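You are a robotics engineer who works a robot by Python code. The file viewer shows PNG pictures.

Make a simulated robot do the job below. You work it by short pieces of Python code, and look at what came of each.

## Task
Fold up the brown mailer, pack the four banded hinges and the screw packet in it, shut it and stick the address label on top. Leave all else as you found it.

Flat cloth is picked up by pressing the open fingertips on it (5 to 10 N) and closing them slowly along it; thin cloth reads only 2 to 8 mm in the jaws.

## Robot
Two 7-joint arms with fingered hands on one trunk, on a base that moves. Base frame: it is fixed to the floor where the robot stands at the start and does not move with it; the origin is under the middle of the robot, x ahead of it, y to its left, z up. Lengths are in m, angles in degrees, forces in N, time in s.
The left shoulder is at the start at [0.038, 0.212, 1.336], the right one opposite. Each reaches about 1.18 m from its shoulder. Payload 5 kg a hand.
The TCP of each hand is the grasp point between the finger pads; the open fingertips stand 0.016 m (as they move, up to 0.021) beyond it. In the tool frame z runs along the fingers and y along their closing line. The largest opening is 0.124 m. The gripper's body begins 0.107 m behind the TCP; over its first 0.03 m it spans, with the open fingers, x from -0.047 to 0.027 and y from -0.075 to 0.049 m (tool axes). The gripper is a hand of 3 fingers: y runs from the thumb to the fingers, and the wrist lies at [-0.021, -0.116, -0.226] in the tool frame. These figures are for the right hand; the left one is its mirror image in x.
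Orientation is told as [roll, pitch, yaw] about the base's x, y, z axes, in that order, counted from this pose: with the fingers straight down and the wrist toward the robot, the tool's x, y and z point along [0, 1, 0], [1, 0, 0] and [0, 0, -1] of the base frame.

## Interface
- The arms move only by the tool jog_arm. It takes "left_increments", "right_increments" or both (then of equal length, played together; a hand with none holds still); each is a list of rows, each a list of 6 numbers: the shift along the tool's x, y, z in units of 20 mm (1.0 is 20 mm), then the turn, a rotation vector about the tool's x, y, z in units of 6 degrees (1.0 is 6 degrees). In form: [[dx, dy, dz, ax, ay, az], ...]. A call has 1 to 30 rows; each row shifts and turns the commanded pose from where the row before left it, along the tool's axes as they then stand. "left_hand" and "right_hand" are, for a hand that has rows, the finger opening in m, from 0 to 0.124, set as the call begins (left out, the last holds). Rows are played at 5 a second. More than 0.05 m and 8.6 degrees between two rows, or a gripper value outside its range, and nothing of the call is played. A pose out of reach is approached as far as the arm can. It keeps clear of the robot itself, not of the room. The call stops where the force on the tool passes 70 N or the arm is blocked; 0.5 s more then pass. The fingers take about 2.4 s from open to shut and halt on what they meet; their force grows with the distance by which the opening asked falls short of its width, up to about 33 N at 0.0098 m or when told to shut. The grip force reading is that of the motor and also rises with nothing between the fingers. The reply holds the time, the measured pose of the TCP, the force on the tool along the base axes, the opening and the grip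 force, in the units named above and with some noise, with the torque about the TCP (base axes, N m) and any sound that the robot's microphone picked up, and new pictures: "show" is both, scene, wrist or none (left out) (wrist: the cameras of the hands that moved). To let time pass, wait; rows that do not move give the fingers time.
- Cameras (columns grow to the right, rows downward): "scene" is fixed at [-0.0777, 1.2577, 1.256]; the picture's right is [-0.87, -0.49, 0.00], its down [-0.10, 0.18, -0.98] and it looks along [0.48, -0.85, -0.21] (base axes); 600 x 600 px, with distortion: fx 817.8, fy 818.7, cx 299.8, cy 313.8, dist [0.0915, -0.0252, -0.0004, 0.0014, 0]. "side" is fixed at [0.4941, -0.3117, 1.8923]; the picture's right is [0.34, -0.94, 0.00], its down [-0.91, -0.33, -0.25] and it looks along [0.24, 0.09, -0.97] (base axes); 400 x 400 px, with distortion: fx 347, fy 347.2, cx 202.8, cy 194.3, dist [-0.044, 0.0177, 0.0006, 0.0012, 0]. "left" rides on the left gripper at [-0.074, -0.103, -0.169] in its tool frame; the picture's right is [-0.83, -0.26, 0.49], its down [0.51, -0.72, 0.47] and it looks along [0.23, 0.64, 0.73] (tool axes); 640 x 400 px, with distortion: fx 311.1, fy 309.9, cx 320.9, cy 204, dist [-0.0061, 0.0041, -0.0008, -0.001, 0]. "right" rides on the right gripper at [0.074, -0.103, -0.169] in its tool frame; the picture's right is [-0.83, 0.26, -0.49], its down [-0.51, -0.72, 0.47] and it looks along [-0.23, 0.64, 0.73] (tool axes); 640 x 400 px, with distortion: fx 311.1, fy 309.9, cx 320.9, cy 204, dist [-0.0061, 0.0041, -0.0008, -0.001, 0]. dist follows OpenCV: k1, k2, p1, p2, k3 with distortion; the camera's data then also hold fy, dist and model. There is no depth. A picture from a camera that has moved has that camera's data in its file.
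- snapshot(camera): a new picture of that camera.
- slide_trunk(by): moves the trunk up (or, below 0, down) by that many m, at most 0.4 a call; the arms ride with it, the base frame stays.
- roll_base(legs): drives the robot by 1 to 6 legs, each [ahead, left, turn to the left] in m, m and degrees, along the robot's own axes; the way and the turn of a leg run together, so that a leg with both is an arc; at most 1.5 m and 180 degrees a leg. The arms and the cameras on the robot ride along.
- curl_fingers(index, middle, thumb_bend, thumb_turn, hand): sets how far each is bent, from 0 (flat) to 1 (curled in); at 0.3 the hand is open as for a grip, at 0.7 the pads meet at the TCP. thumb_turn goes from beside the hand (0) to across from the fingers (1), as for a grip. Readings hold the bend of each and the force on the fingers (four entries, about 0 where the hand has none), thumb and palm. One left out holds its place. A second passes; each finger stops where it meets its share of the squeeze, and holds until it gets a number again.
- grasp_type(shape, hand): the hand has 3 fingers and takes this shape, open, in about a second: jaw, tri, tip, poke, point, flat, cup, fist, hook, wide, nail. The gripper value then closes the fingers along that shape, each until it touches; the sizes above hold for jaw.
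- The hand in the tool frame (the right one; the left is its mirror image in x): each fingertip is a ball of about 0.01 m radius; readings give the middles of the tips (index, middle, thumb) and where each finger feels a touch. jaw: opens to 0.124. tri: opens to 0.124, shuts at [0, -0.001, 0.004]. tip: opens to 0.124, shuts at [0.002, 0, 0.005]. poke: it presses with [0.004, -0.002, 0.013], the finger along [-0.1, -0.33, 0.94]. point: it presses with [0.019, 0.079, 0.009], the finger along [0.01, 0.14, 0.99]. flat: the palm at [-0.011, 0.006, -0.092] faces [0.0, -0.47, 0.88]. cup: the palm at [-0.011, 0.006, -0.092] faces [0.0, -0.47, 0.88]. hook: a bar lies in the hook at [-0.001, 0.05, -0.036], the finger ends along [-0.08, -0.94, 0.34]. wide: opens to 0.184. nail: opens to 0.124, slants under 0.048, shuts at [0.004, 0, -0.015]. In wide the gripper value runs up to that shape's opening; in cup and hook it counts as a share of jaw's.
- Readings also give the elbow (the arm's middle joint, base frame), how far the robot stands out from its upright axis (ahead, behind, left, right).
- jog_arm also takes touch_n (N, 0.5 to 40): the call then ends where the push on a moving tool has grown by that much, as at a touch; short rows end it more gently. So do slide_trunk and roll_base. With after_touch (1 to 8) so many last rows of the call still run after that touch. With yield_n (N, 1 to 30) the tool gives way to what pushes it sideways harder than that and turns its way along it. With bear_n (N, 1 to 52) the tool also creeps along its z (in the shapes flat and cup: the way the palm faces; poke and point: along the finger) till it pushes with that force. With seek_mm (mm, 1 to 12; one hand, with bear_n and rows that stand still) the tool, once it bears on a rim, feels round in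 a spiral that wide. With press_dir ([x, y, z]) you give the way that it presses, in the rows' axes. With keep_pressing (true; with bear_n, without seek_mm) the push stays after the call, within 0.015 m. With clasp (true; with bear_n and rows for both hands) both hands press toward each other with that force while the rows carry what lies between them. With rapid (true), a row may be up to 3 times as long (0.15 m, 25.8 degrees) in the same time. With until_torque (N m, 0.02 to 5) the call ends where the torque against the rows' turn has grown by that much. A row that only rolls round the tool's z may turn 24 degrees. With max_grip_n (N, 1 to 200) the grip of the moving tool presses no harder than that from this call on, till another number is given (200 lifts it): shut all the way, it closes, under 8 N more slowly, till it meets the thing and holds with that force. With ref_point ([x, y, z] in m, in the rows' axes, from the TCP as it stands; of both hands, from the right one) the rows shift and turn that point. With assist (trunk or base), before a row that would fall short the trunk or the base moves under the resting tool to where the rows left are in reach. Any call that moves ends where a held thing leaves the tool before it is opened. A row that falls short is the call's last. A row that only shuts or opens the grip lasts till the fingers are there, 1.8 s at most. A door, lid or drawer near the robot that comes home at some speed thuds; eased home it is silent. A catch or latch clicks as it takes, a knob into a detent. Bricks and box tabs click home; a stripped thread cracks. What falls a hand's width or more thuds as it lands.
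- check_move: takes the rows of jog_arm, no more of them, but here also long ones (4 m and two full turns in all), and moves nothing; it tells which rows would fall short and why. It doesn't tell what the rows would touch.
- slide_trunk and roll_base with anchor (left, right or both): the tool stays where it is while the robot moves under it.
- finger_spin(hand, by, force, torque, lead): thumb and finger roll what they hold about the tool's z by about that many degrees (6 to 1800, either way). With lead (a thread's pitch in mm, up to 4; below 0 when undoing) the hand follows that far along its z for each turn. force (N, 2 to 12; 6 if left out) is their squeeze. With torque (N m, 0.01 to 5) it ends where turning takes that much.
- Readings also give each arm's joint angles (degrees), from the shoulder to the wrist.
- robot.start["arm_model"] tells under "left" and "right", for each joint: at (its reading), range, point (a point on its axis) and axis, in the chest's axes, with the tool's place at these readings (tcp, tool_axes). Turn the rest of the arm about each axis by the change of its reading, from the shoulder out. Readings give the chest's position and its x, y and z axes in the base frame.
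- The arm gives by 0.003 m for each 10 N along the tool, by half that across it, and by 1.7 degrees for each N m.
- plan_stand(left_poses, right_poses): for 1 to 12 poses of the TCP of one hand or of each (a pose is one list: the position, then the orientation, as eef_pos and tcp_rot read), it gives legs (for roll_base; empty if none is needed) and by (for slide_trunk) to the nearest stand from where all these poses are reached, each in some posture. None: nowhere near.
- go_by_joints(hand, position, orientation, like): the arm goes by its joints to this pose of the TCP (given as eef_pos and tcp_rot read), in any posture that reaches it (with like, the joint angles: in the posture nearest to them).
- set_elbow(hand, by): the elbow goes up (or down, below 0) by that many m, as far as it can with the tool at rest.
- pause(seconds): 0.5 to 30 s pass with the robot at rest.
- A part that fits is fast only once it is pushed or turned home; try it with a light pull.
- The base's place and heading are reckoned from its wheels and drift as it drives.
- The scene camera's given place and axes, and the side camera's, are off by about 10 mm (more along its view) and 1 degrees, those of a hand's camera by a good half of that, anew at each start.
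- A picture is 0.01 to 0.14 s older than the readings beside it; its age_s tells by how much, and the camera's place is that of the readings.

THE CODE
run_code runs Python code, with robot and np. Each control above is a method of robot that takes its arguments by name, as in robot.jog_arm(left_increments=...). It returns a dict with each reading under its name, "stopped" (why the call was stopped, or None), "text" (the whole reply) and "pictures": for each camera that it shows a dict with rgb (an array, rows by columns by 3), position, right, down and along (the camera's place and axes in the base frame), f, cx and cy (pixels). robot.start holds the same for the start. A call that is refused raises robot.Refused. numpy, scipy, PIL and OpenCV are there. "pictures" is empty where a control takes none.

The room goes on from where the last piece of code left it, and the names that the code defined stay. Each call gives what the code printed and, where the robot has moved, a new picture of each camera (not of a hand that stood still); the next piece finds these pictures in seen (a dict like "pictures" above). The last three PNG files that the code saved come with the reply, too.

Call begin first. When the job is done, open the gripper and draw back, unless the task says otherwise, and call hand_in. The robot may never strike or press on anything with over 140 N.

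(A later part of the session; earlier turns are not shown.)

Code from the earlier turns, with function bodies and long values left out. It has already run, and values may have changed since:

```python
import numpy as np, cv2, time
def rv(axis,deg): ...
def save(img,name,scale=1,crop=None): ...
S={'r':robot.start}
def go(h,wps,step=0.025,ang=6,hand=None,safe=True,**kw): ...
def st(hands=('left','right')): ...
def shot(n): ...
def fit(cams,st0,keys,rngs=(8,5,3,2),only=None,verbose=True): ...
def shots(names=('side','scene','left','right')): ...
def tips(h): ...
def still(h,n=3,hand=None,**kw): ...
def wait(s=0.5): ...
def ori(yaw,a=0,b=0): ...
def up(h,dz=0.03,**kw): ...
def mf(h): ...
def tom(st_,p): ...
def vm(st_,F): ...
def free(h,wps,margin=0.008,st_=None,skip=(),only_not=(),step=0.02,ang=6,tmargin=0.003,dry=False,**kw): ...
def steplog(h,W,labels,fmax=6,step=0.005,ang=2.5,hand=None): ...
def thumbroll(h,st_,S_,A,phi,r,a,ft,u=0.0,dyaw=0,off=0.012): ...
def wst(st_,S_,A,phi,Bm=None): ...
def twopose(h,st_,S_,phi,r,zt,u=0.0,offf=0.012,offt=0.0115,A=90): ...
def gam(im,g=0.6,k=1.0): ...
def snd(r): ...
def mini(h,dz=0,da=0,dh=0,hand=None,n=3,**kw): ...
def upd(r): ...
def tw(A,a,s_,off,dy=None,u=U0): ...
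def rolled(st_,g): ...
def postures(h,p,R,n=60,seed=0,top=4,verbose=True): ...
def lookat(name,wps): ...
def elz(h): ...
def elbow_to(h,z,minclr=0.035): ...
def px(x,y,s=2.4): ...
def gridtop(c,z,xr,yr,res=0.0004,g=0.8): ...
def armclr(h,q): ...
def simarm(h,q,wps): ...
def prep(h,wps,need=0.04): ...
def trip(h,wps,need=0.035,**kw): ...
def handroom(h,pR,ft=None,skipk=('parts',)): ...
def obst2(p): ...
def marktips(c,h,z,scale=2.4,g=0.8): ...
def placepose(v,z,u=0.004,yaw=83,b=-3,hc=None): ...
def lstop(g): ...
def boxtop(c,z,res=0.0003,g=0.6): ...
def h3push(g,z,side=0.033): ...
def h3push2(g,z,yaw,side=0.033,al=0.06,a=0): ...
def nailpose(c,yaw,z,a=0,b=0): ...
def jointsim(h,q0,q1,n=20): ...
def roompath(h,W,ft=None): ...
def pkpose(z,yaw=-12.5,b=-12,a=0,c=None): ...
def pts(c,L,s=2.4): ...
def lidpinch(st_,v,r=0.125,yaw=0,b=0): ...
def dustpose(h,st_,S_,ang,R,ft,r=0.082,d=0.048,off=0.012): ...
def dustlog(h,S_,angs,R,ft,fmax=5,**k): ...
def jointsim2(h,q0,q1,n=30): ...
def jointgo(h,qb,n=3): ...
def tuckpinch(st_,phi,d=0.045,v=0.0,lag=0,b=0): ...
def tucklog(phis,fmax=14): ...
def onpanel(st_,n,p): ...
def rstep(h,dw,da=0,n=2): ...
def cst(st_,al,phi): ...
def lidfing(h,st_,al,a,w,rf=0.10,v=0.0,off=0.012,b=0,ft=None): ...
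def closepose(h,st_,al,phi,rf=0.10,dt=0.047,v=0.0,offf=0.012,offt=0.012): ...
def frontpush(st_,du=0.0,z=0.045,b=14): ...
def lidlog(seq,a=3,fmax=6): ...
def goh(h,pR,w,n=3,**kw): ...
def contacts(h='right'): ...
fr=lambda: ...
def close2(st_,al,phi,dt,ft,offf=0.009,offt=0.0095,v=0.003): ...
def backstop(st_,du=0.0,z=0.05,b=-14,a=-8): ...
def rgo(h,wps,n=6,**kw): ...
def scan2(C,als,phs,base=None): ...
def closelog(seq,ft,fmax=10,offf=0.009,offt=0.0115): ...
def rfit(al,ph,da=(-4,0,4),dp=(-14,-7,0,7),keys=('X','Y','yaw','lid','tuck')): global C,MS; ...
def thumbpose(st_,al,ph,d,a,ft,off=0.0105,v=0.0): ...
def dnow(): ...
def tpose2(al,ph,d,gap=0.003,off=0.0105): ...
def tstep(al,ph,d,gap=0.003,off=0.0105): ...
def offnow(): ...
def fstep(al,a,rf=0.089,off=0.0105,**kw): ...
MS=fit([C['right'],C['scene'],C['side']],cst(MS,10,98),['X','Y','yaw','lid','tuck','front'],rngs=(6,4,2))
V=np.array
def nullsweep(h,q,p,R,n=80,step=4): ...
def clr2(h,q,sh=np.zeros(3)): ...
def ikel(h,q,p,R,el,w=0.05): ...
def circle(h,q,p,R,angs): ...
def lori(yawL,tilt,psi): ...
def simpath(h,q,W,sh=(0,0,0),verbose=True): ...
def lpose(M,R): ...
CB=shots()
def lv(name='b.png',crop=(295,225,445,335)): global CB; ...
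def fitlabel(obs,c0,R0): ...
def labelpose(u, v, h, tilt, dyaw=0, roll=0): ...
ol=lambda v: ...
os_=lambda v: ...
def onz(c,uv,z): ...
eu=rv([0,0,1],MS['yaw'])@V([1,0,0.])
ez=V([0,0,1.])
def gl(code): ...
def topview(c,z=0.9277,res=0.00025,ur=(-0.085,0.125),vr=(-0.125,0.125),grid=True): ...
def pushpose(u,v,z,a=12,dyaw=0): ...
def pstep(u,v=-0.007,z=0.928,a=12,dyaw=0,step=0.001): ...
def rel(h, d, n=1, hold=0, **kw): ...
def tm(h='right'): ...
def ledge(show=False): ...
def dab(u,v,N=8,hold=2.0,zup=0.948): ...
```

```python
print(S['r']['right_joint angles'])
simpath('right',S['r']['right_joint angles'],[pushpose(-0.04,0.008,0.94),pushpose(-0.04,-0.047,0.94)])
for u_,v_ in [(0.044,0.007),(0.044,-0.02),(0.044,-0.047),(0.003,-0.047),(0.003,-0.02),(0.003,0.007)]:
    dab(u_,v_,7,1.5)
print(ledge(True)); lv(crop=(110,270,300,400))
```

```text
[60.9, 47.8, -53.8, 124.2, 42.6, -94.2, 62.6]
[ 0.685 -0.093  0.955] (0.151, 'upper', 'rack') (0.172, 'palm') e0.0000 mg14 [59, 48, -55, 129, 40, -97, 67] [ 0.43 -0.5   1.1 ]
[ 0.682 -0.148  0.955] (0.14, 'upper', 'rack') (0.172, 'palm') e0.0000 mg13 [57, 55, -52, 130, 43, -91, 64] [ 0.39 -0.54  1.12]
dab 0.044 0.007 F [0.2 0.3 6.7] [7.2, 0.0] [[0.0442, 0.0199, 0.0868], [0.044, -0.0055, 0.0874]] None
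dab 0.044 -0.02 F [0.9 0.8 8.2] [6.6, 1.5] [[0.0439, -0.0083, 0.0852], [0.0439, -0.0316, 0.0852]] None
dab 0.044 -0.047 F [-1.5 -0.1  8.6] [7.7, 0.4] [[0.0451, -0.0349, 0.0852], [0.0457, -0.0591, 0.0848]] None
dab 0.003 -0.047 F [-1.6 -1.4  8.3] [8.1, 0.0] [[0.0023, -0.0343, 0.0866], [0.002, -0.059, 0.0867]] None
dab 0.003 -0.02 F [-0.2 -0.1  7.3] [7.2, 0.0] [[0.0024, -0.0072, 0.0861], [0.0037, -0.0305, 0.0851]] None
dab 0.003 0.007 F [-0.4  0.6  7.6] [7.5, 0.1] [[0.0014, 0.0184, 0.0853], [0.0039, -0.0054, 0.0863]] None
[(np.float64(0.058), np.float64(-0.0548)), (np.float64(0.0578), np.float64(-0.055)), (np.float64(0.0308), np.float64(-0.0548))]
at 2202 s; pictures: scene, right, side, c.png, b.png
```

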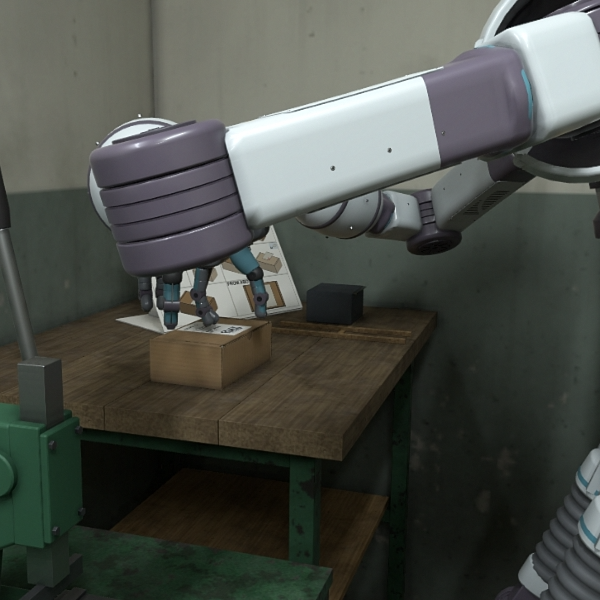

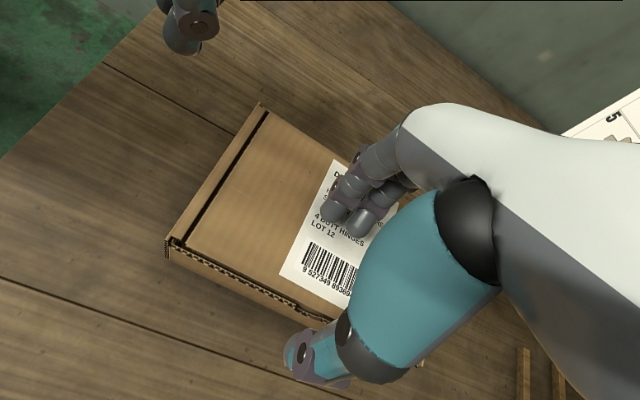

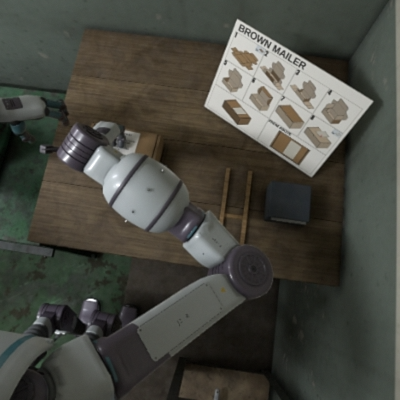

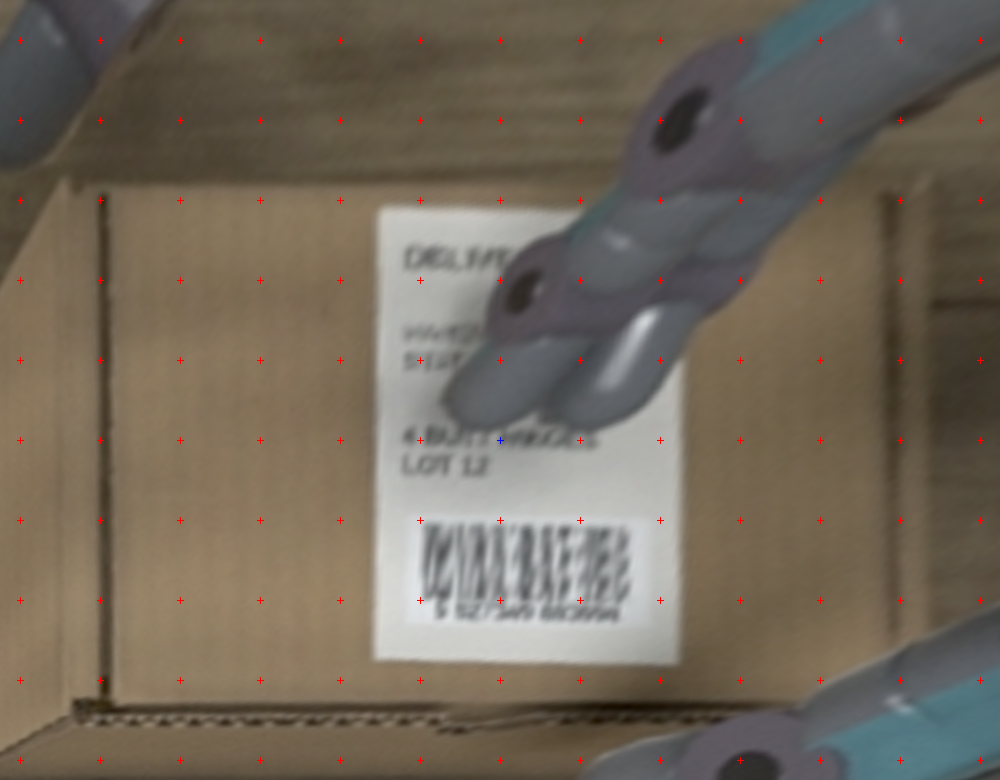

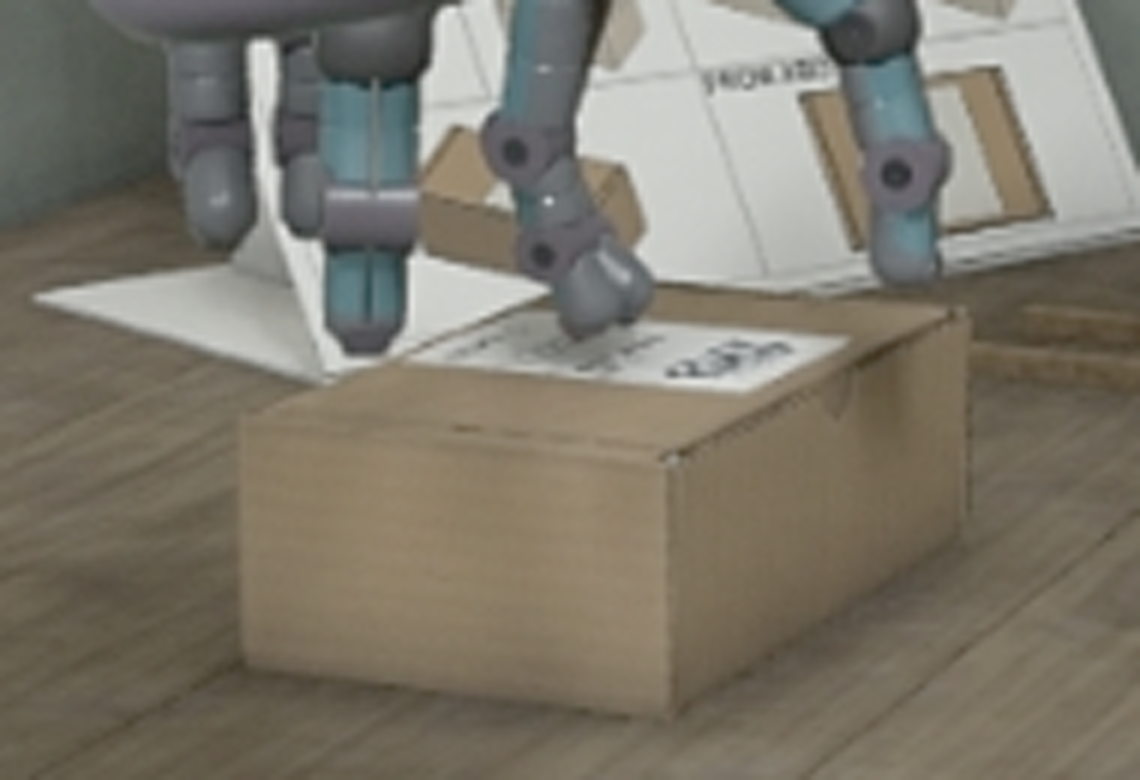

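```python
for u_,v_ in [(-0.041,0.007),(-0.041,-0.02),(-0.041,-0.047),(-0.018,-0.02),(0.023,-0.02)]:
    dab(u_,v_,7,1.5)
go('right',[pushpose(0.04,-0.075,0.965)],step=0.01); wait()
print(ledge(True)); lv(crop=(110,270,300,400)); save(topview(CB['right'],ur=(-0.085,0.11)),'a.png')
```

```text
dab -0.041 0.007 F [-0.4  0.2  1.7] [0.0, 0.0] [[-0.0406, 0.0179, 0.0822], [-0.0416, -0.0063, 0.0823]] None
dab -0.041 -0.02 F [-0.8 -1.1  7.9] [8.5, 0.0] [[-0.0405, -0.008, 0.0828], [-0.0401, -0.0322, 0.0825]] None
dab -0.041 -0.047 F [ 0.  -0.1  8.4] [8.6, 0.0] [[-0.0414, -0.0332, 0.0819], [-0.0412, -0.058, 0.082]] None
dab -0.018 -0.02 F [-1.9 -0.2  7. ] [6.5, 0.0] [[-0.0185, -0.0083, 0.0817], [-0.0177, -0.032, 0.0813]] None
dab 0.023 -0.02 F [-0.8 -0.5  7.8] [8.8, 0.1] [[0.0248, -0.0086, 0.0857], [0.0262, -0.0324, 0.0847]] None
[(np.float64(0.058), np.float64(-0.0573)), (np.float64(0.0578), np.float64(-0.0573)), (np.float64(0.0565), np.float64(-0.0585))]
at 2272 s; pictures: scene, right, side, c.png, b.png, a.png
```

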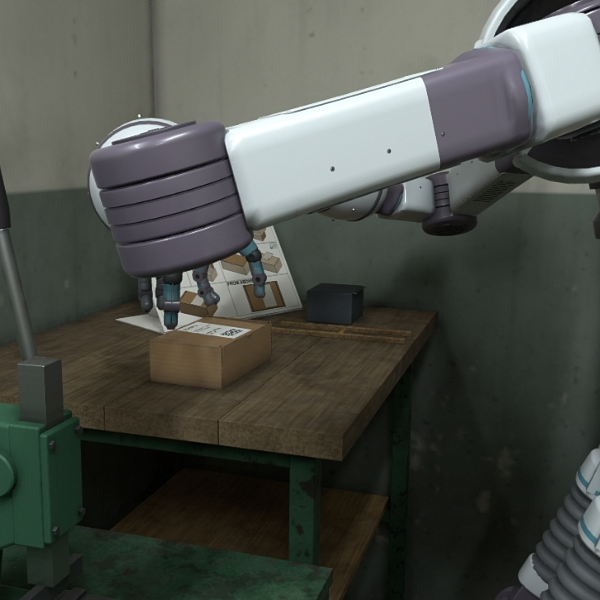

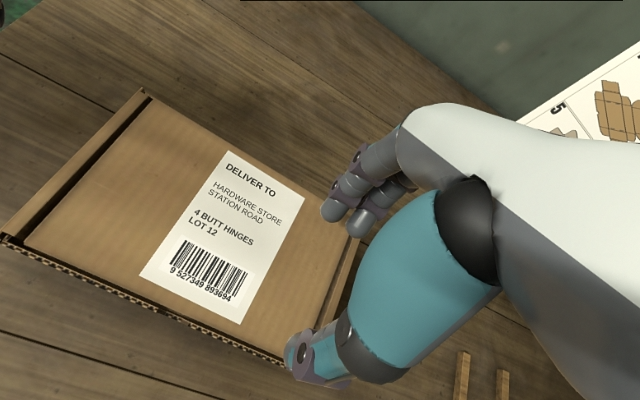

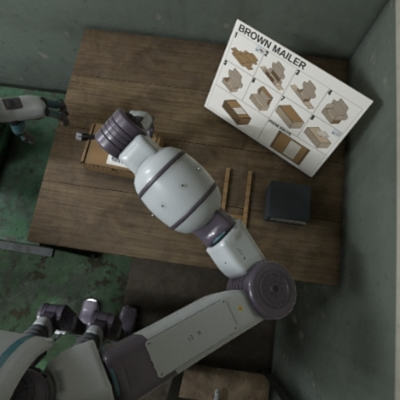

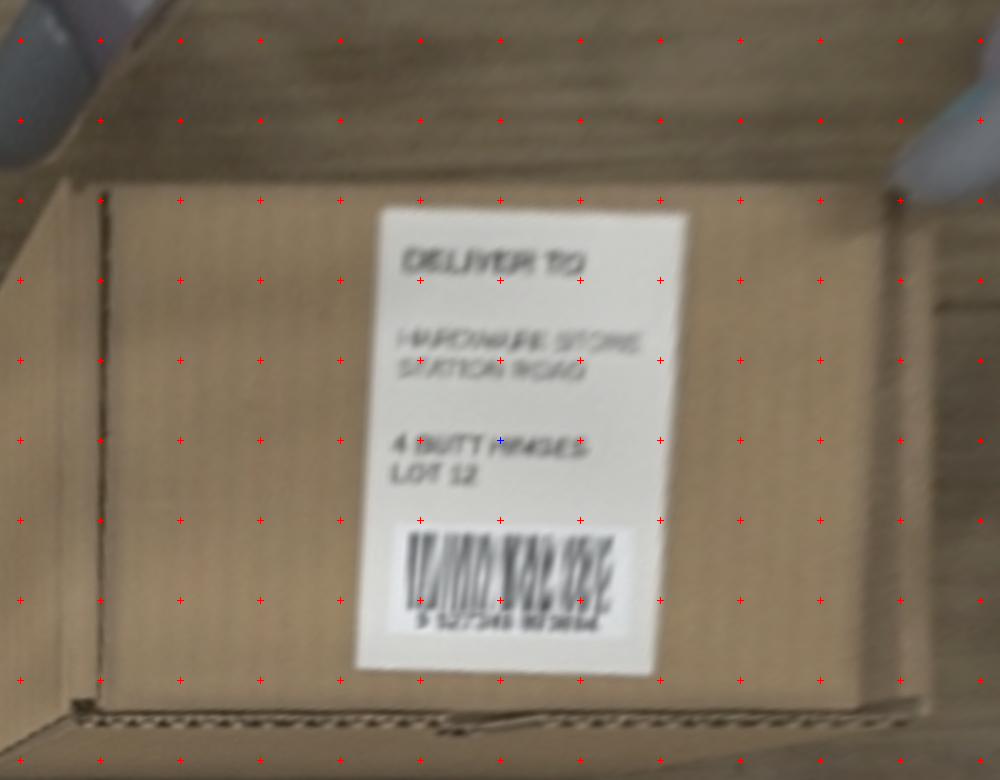

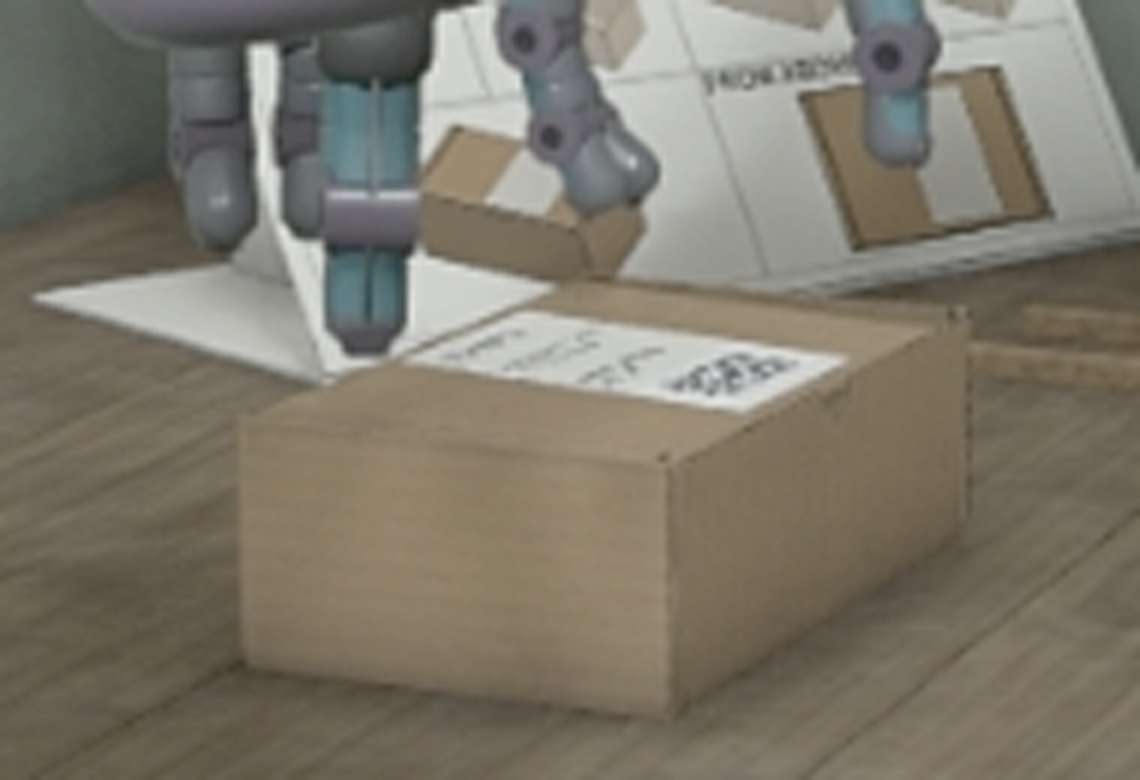

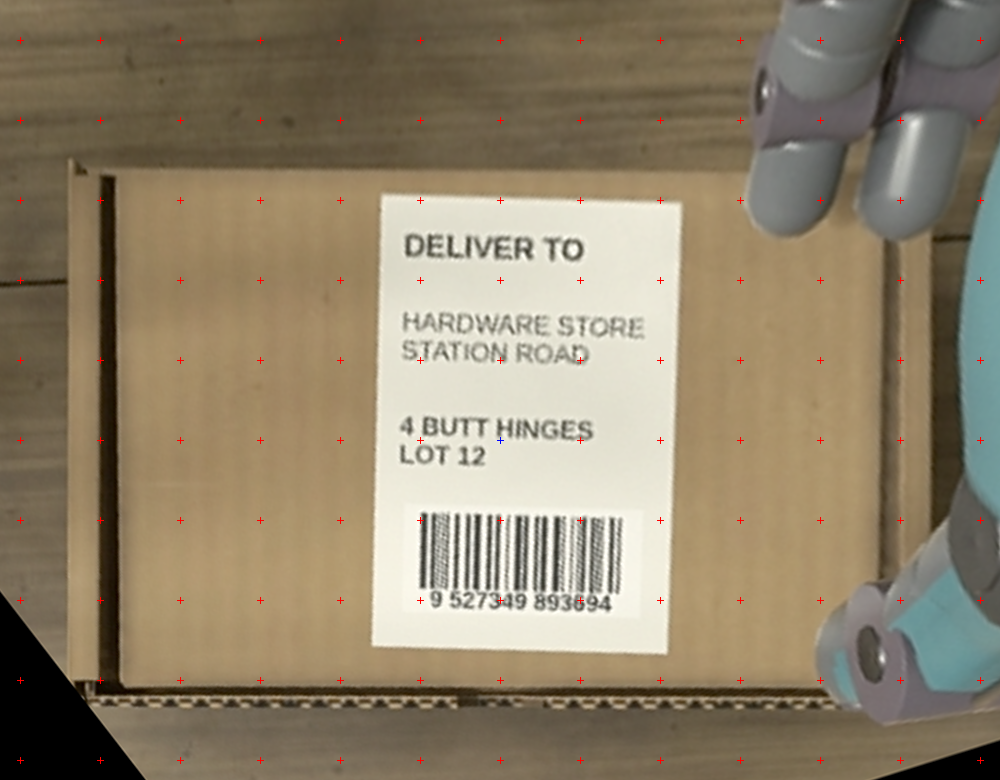

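```python
cT0=shot('left')
go('right',[pushpose(0.0,-0.072,0.948),pushpose(0.0,-0.072,0.9385)],step=0.006); wait()
for k_ in range(16):
    r=rel('right',-ez*0.0006,n=1,hold=2); ff_=S['r']['right_finger forces']
    if ff_[0]>1.0: break
print(ff_,tm())
for k_ in range(14):
    ff_=S['r']['right_finger forces']; dz_=-0.0003 if ff_[0]<0.6 else (0.0002 if ff_[0]>2.5 else 0)
    r=rel('right',rv([0,0,1],MS['yaw'])@V([0,0.0012,0])+ez*dz_,n=1,hold=3); ff_=S['r']['right_finger forces']; print(ff_[:2],np.round(vm(MS,mf('right')),1),tm()[0],S['last'].get('right_touch'))
    if ff_[0]>4: break
rel('right',ez*0.004,n=2); rel('right',ez*0.02,n=4,hold=1)
go('right',[pushpose(0.04,-0.075,0.965)],step=0.01); wait()
print(ledge(True)); lv(crop=(110,270,300,400)); save(topview(CB['right'],ur=(-0.085,0.11)),'a.png')
```

```text
[3.2, 0.0, 0.1, 0.0, 0.0, 0.0] [[-0.0003, -0.062, 0.0826], [0.0002, -0.0859, 0.0822]]
[1.3, 0.0] [ 0.5 -0.5  2.2] [-0.0019, -0.0606, 0.0831] [[0.0144, 0.0524, 0.0156], None, None]
[2.0, 0.1] [-0.7  0.1  1.5] [-0.0, -0.0604, 0.0832] [[0.0141, 0.0534, 0.0155], None, None]
[0.6, 0.0] [-0.5 -0.6  1.6] [0.0009, -0.0581, 0.0827] [[0.0133, 0.0547, 0.0143], None, None]
[1.5, 0.0] [-0.   0.3  2.6] [0.0005, -0.0576, 0.0818] [[0.015, 0.0534, 0.0148], None, None]
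[0.0, 0.0] [0.1 0.  0.2] [0.0005, -0.057, 0.0825] None
[0.1, 0.0] [-0.3 -0.2 -0.2] [0.0015, -0.0563, 0.0838] None
[0.0, 0.0] [-0.3 -0.1  0.2] [0.0004, -0.0536, 0.0834] None
[2.2, 0.1] [ 0.4 -0.7  1.6] [0.0013, -0.0527, 0.0839] [[0.0133, 0.0526, 0.016], None, None]
[1.5, 0.0] [-0.3 -0.8  2.7] [0.0011, -0.0504, 0.0822] [[0.0144, 0.0537, 0.0155], None, None]
[2.9, 0.0] [-0.  -1.6  1.3] [0.0009, -0.0496, 0.0828] [[0.0144, 0.0547, 0.0161], None, None]
[4.0, 0.1] [-0.1 -3.1  2.4] [-0.0003, -0.0509, 0.0817] [[0.0133, 0.0533, 0.0166], None, None]
[0.0, 0.0] [ 0.1 -0.5  0. ] [0.0004, -0.046, 0.0838] None
[2.5, 0.0] [ 0.3 -1.   2.6] [0.0003, -0.0476, 0.0833] [[0.0132, 0.0545, 0.0161], None, None]
[1.2, 0.0] [ 0.3 -1.1  2.3] [-0.0005, -0.0438, 0.0844] [[0.0146, 0.0526, 0.0147], None, None]
[(np.float64(0.058), np.float64(-0.0568)), (np.float64(0.0578), np.float64(-0.0568)), (np.float64(0.0568), np.float64(-0.054))]
at 2298 s; pictures: scene, side, c.png, b.png, a.png
```

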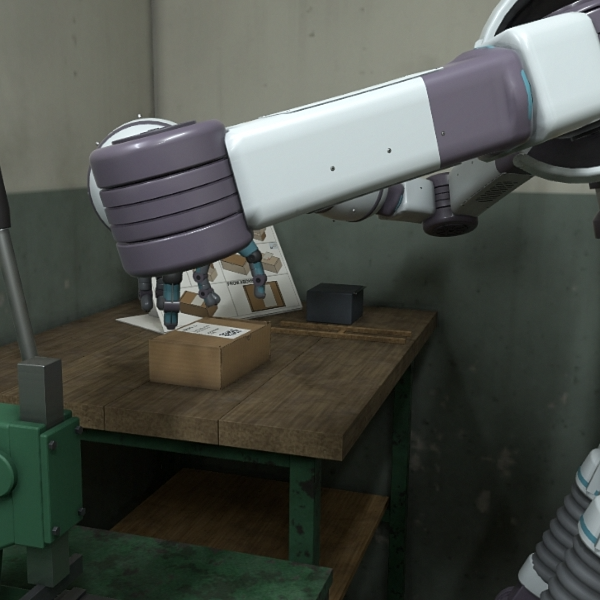

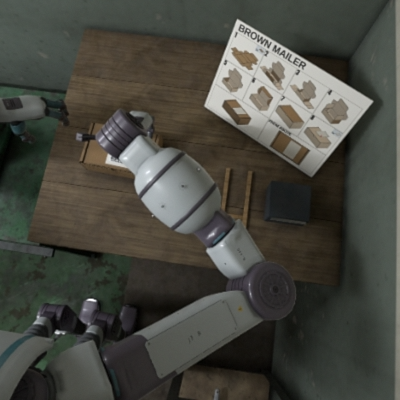

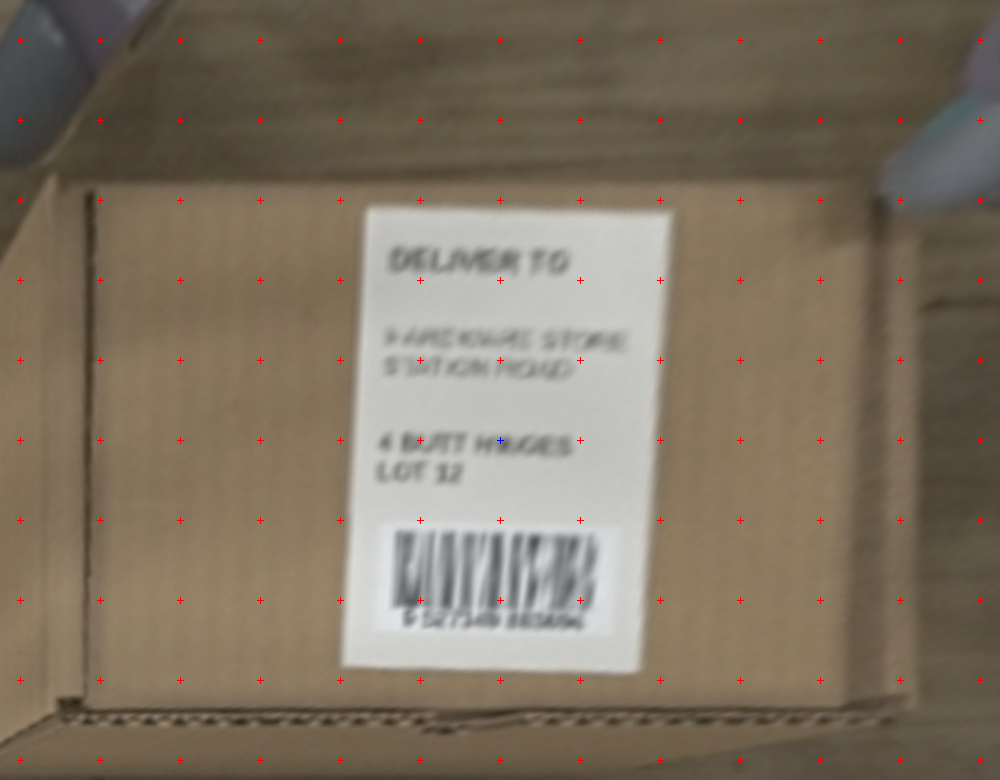

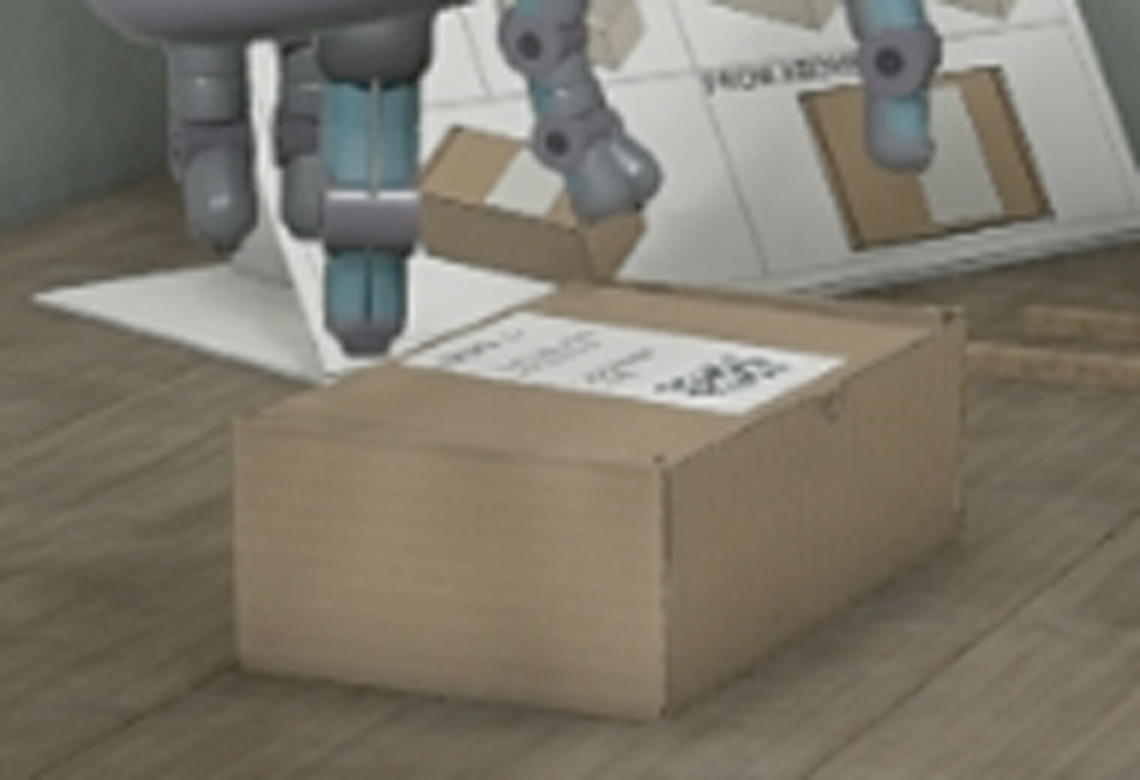

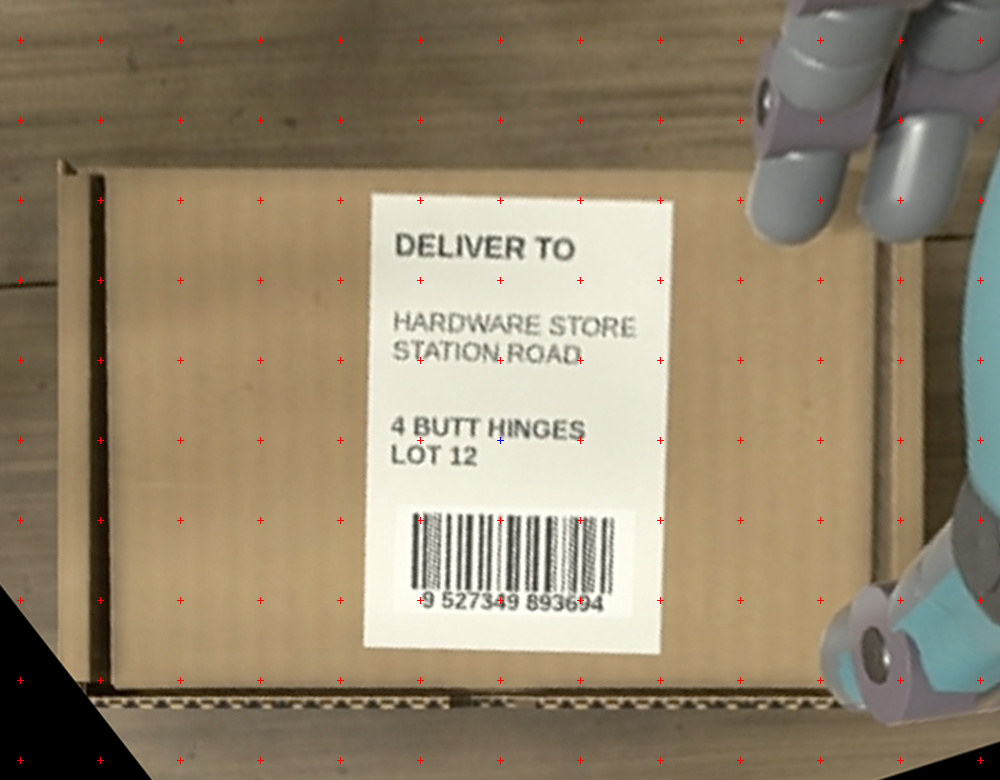

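```python
trip('right',[(V([0.76,-0.26,1.04]),ori(0,5,0))]); wait()
CB=shots()
MSf=fit([CB['left'],CB['right'],CB['side']],{**MS,'lid':92},['X','Y','yaw','lid','back','front'],rngs=(6,3,1.5))
save(gam(CB['left']['rgb'],0.6),'a.png',4,(310,20,530,270))
save(gam(CB['right']['rgb'],0.7),'b.png',3,(0,90,340,400))
save(gam(CB['side']['rgb'],0.8),'c.png',8,(70,110,180,195))
```

```text
fit {'X': 0.7719, 'Y': -0.1071, 'yaw': -3.0, 'lid': 93.1, 'back': 90.7, 'front': 90.0} n [378, 313, 257] med 0.40
at 2300 s; pictures: scene, right, side, a.png, b.png, c.png
```

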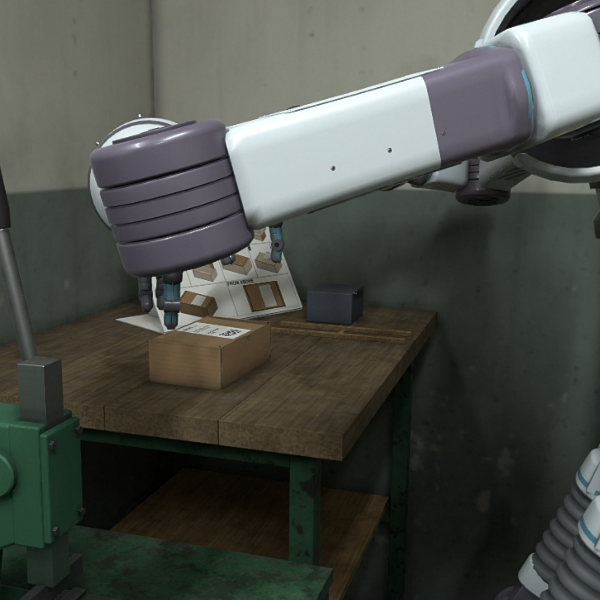

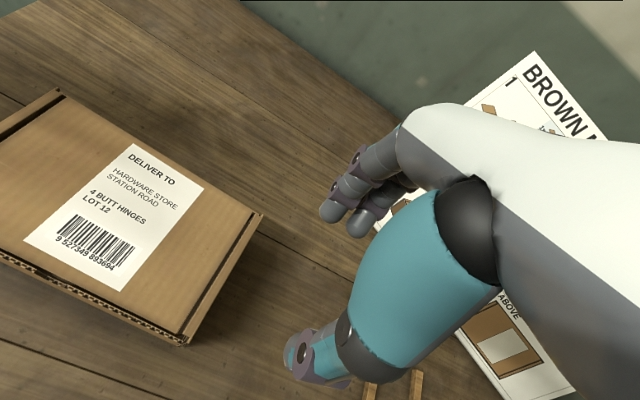

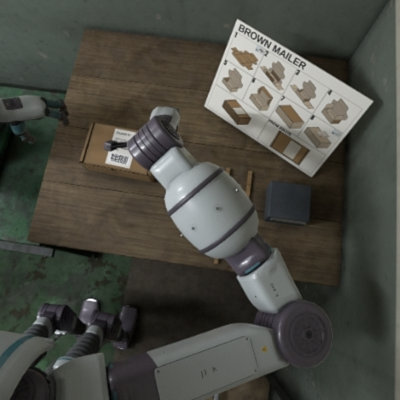

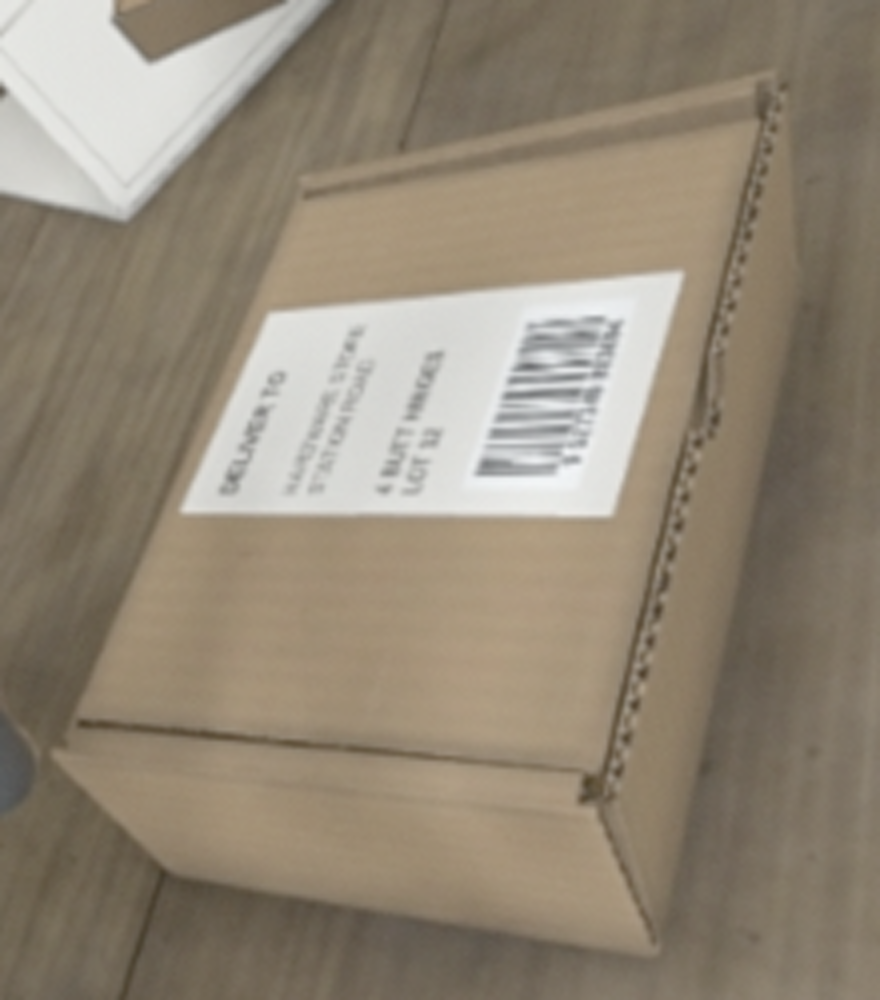

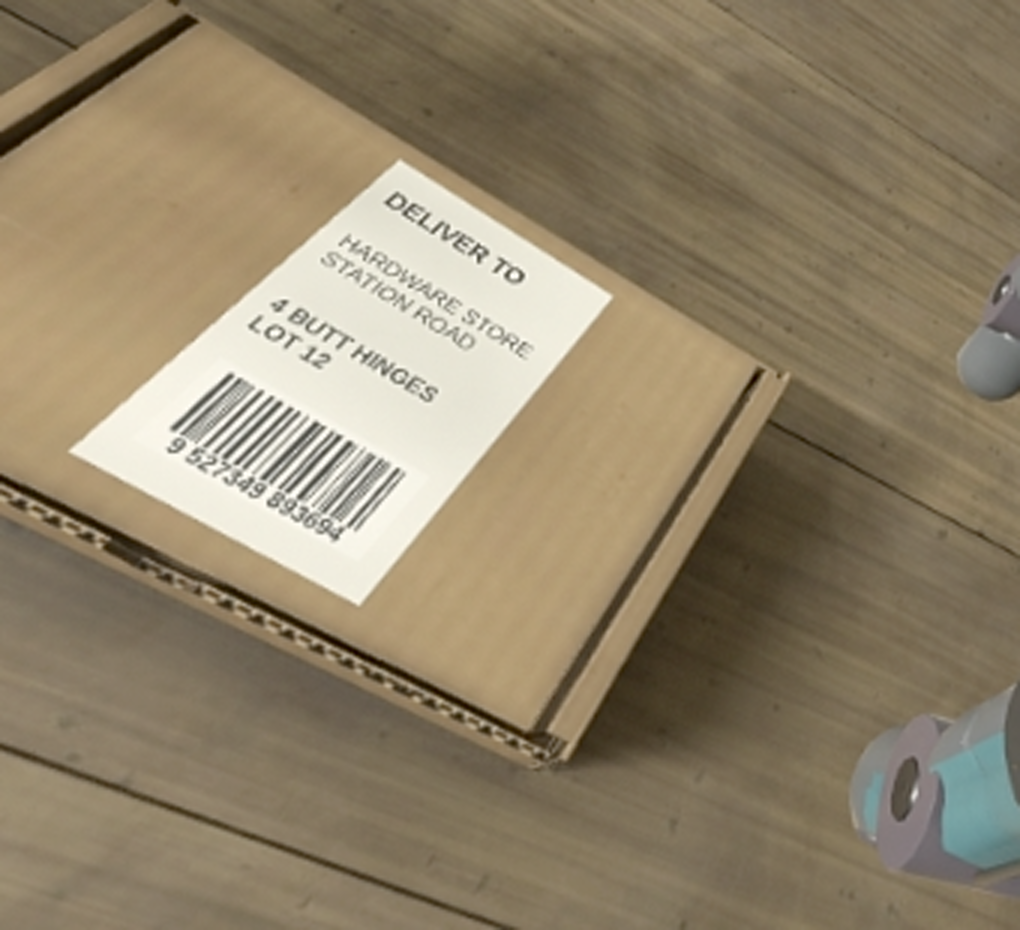

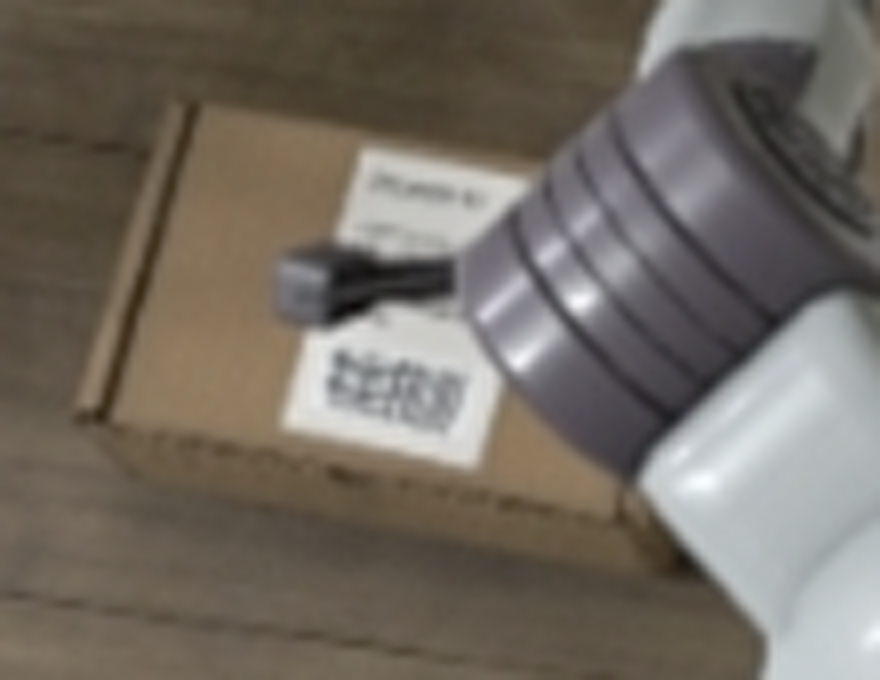

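```python
MS.update(X=MSf['X'],Y=MSf['Y'],yaw=MSf['yaw'])
trip('right',[pushpose(-0.02,-0.02,0.975)])
go('right',[pushpose(-0.041,0.006,0.948)],step=0.008)
dab(-0.041,0.006,5.5,2.0)
r=up('right',0.06)
trip('right',[(V([0.76,-0.33,1.10]),ori(0,0,0))])
still('right',10,hand=0.11)
upd(robot.grasp_type(shape='jaw',hand='left')); wait(1.0)
Wl=[(V([0.74,0.11,1.10]),ori(-45,-5,0))]; simpath('left',S['r']['left_joint angles'],Wl); free('left',Wl)
upd(robot.pause(seconds=10)); st()
CB=shots()
MSf=fit([CB['left'],CB['right'],CB['side']],{**MS,'lid':92},['X','Y','yaw','lid','back','front'],rngs=(6,3,1.5))
save(gam(CB['side']['rgb'],0.8),'c.png',8,(70,110,180,195))
save(gam(CB['scene']['rgb'],0.7),'b.png',4,(110,200,450,420))
```

```text
dab -0.041 0.006 F [-0.1 -0.   6.3] [6.2, 0.1] [[-0.0401, 0.0181, 0.0811], [-0.0396, -0.0056, 0.0808]] None
[0.74 0.11 1.1 ] (0.062, 'fore', 'lever') (0.238, 'palm') e0.0000 mg17 [89, 53, -74, 126, 64, -61, 30] [0.48 0.62 1.26]
t=2336.8 stop=None
  L p=[0.7394 0.1122 1.0984] rpy=[  0.2  -4.8 -45.4] F=[ 0. -0. -0.] w=0.1172 g=0.2 ff=[0.0, 0.0, 0.0, 0.0, 0.1, 0.1] el=[0.48 0.62 1.25] q=[89, 54, -74, 127, 64, -61, 30]
  R p=[ 0.7582 -0.3299  1.102 ] rpy=[-0.2  0.3 -0.1] F=[-0.1  0.   0. ] w=0.1090 g=0.1 ff=[0.0, 0.1, 0.0, 0.0, 0.0, 0.0] el=[ 0.3  -0.62  1.25] q=[59, 75, -37, 124, 59, -74, 44]
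fit {'X': 0.772, 'Y': -0.1069, 'yaw': -3.5, 'lid': 96.3, 'back': 90.2, 'front': 90.5} n [349, 259, 326] med 0.55
at 2337 s; pictures: scene, right, left, side, c.png, b.png
```

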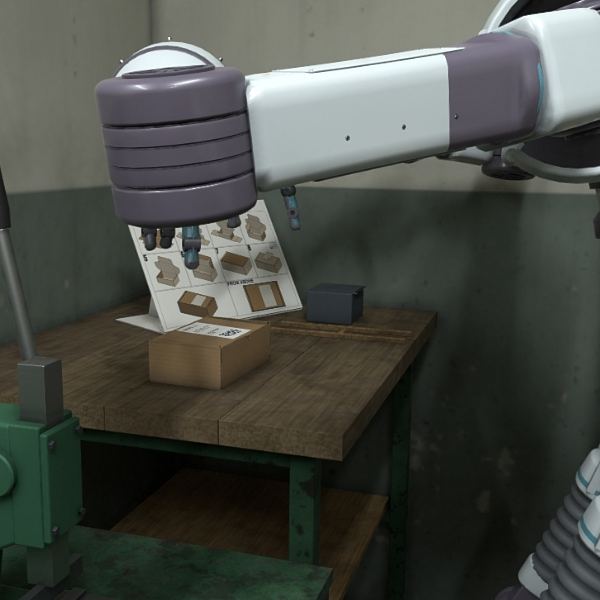

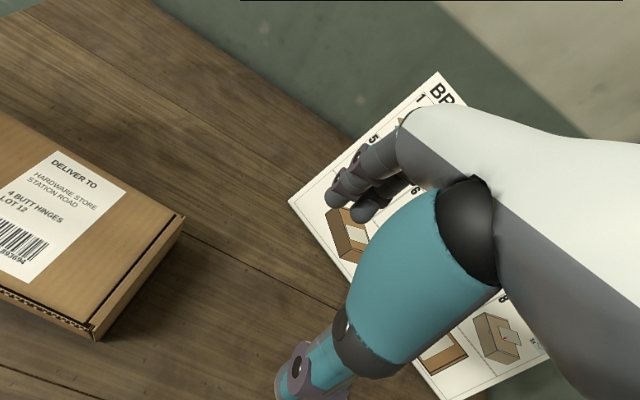

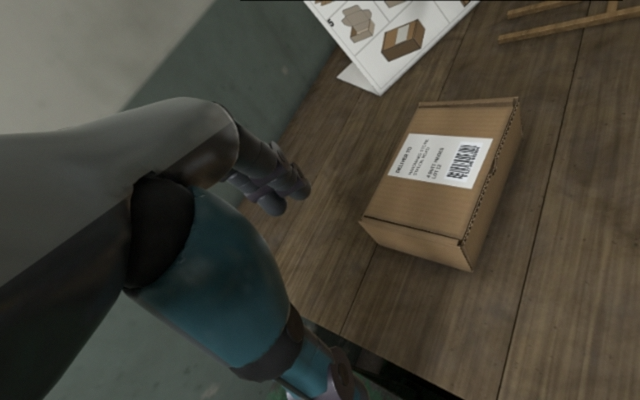

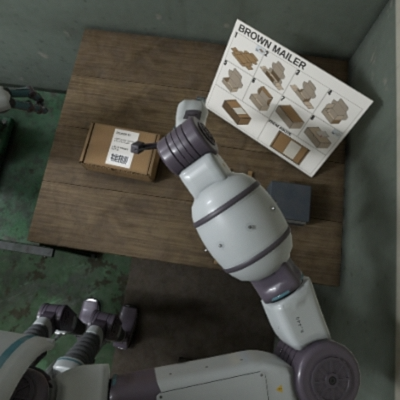

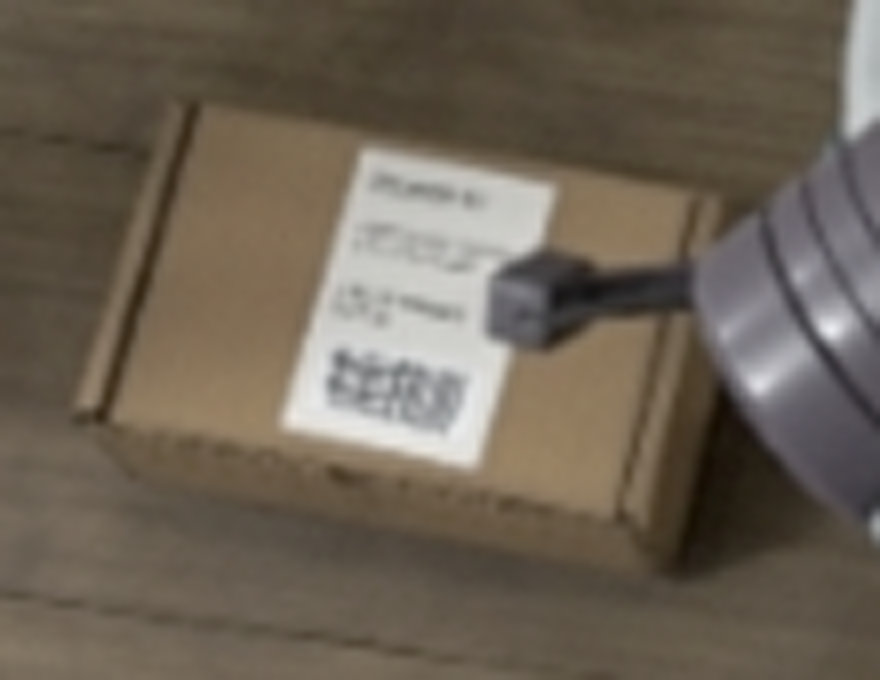

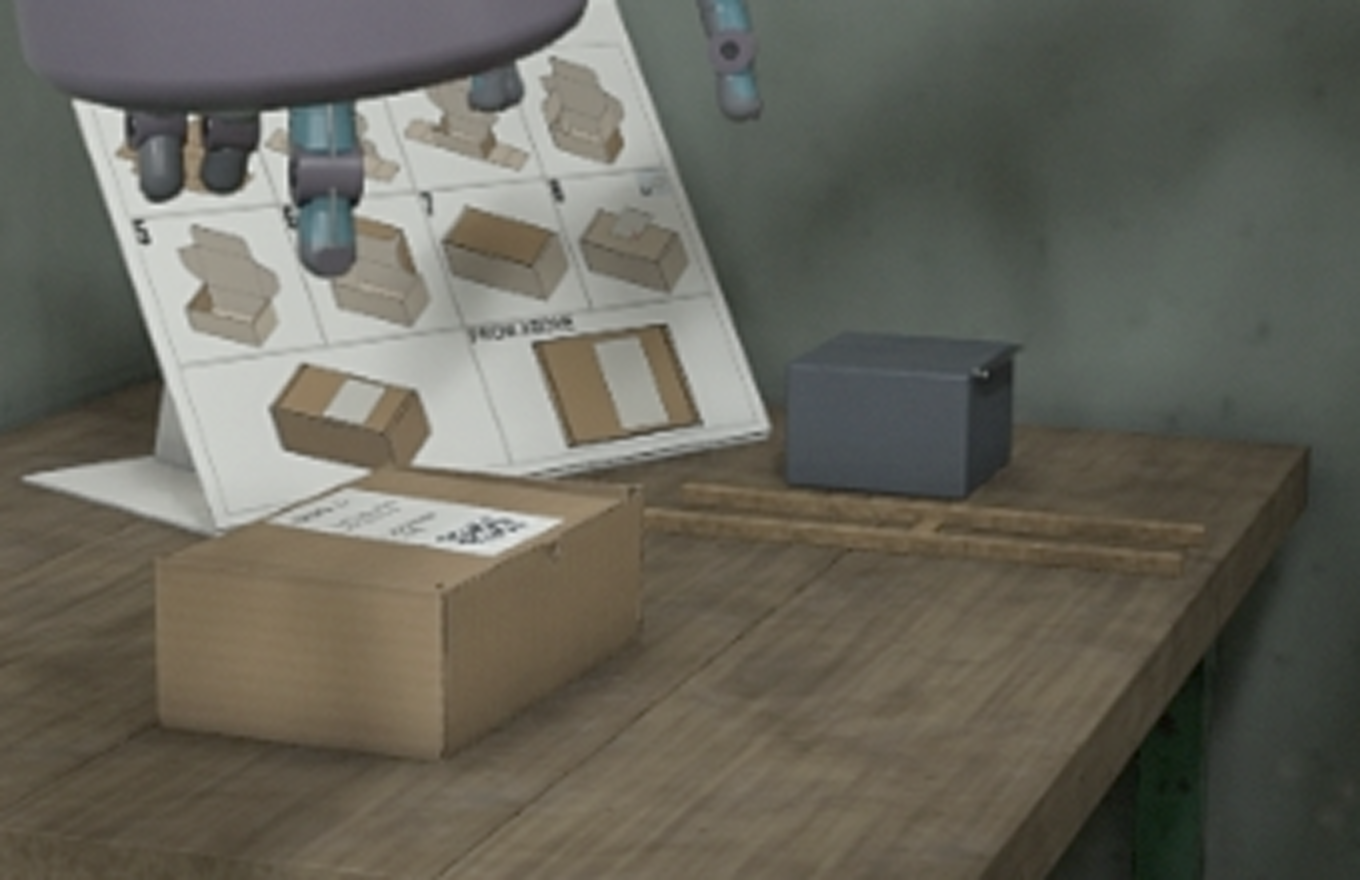

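```python
s0=robot.start['pictures']
save(np.hstack([gam(s0['scene']['rgb'],0.75),gam(CB['scene']['rgb'],0.75)]),'a.png')
save(np.hstack([gam(s0['side']['rgb'],0.75),gam(CB['side']['rgb'],0.75)]),'b.png',2)
```

```text
at 2337 s; pictures: a.png, b.png
```

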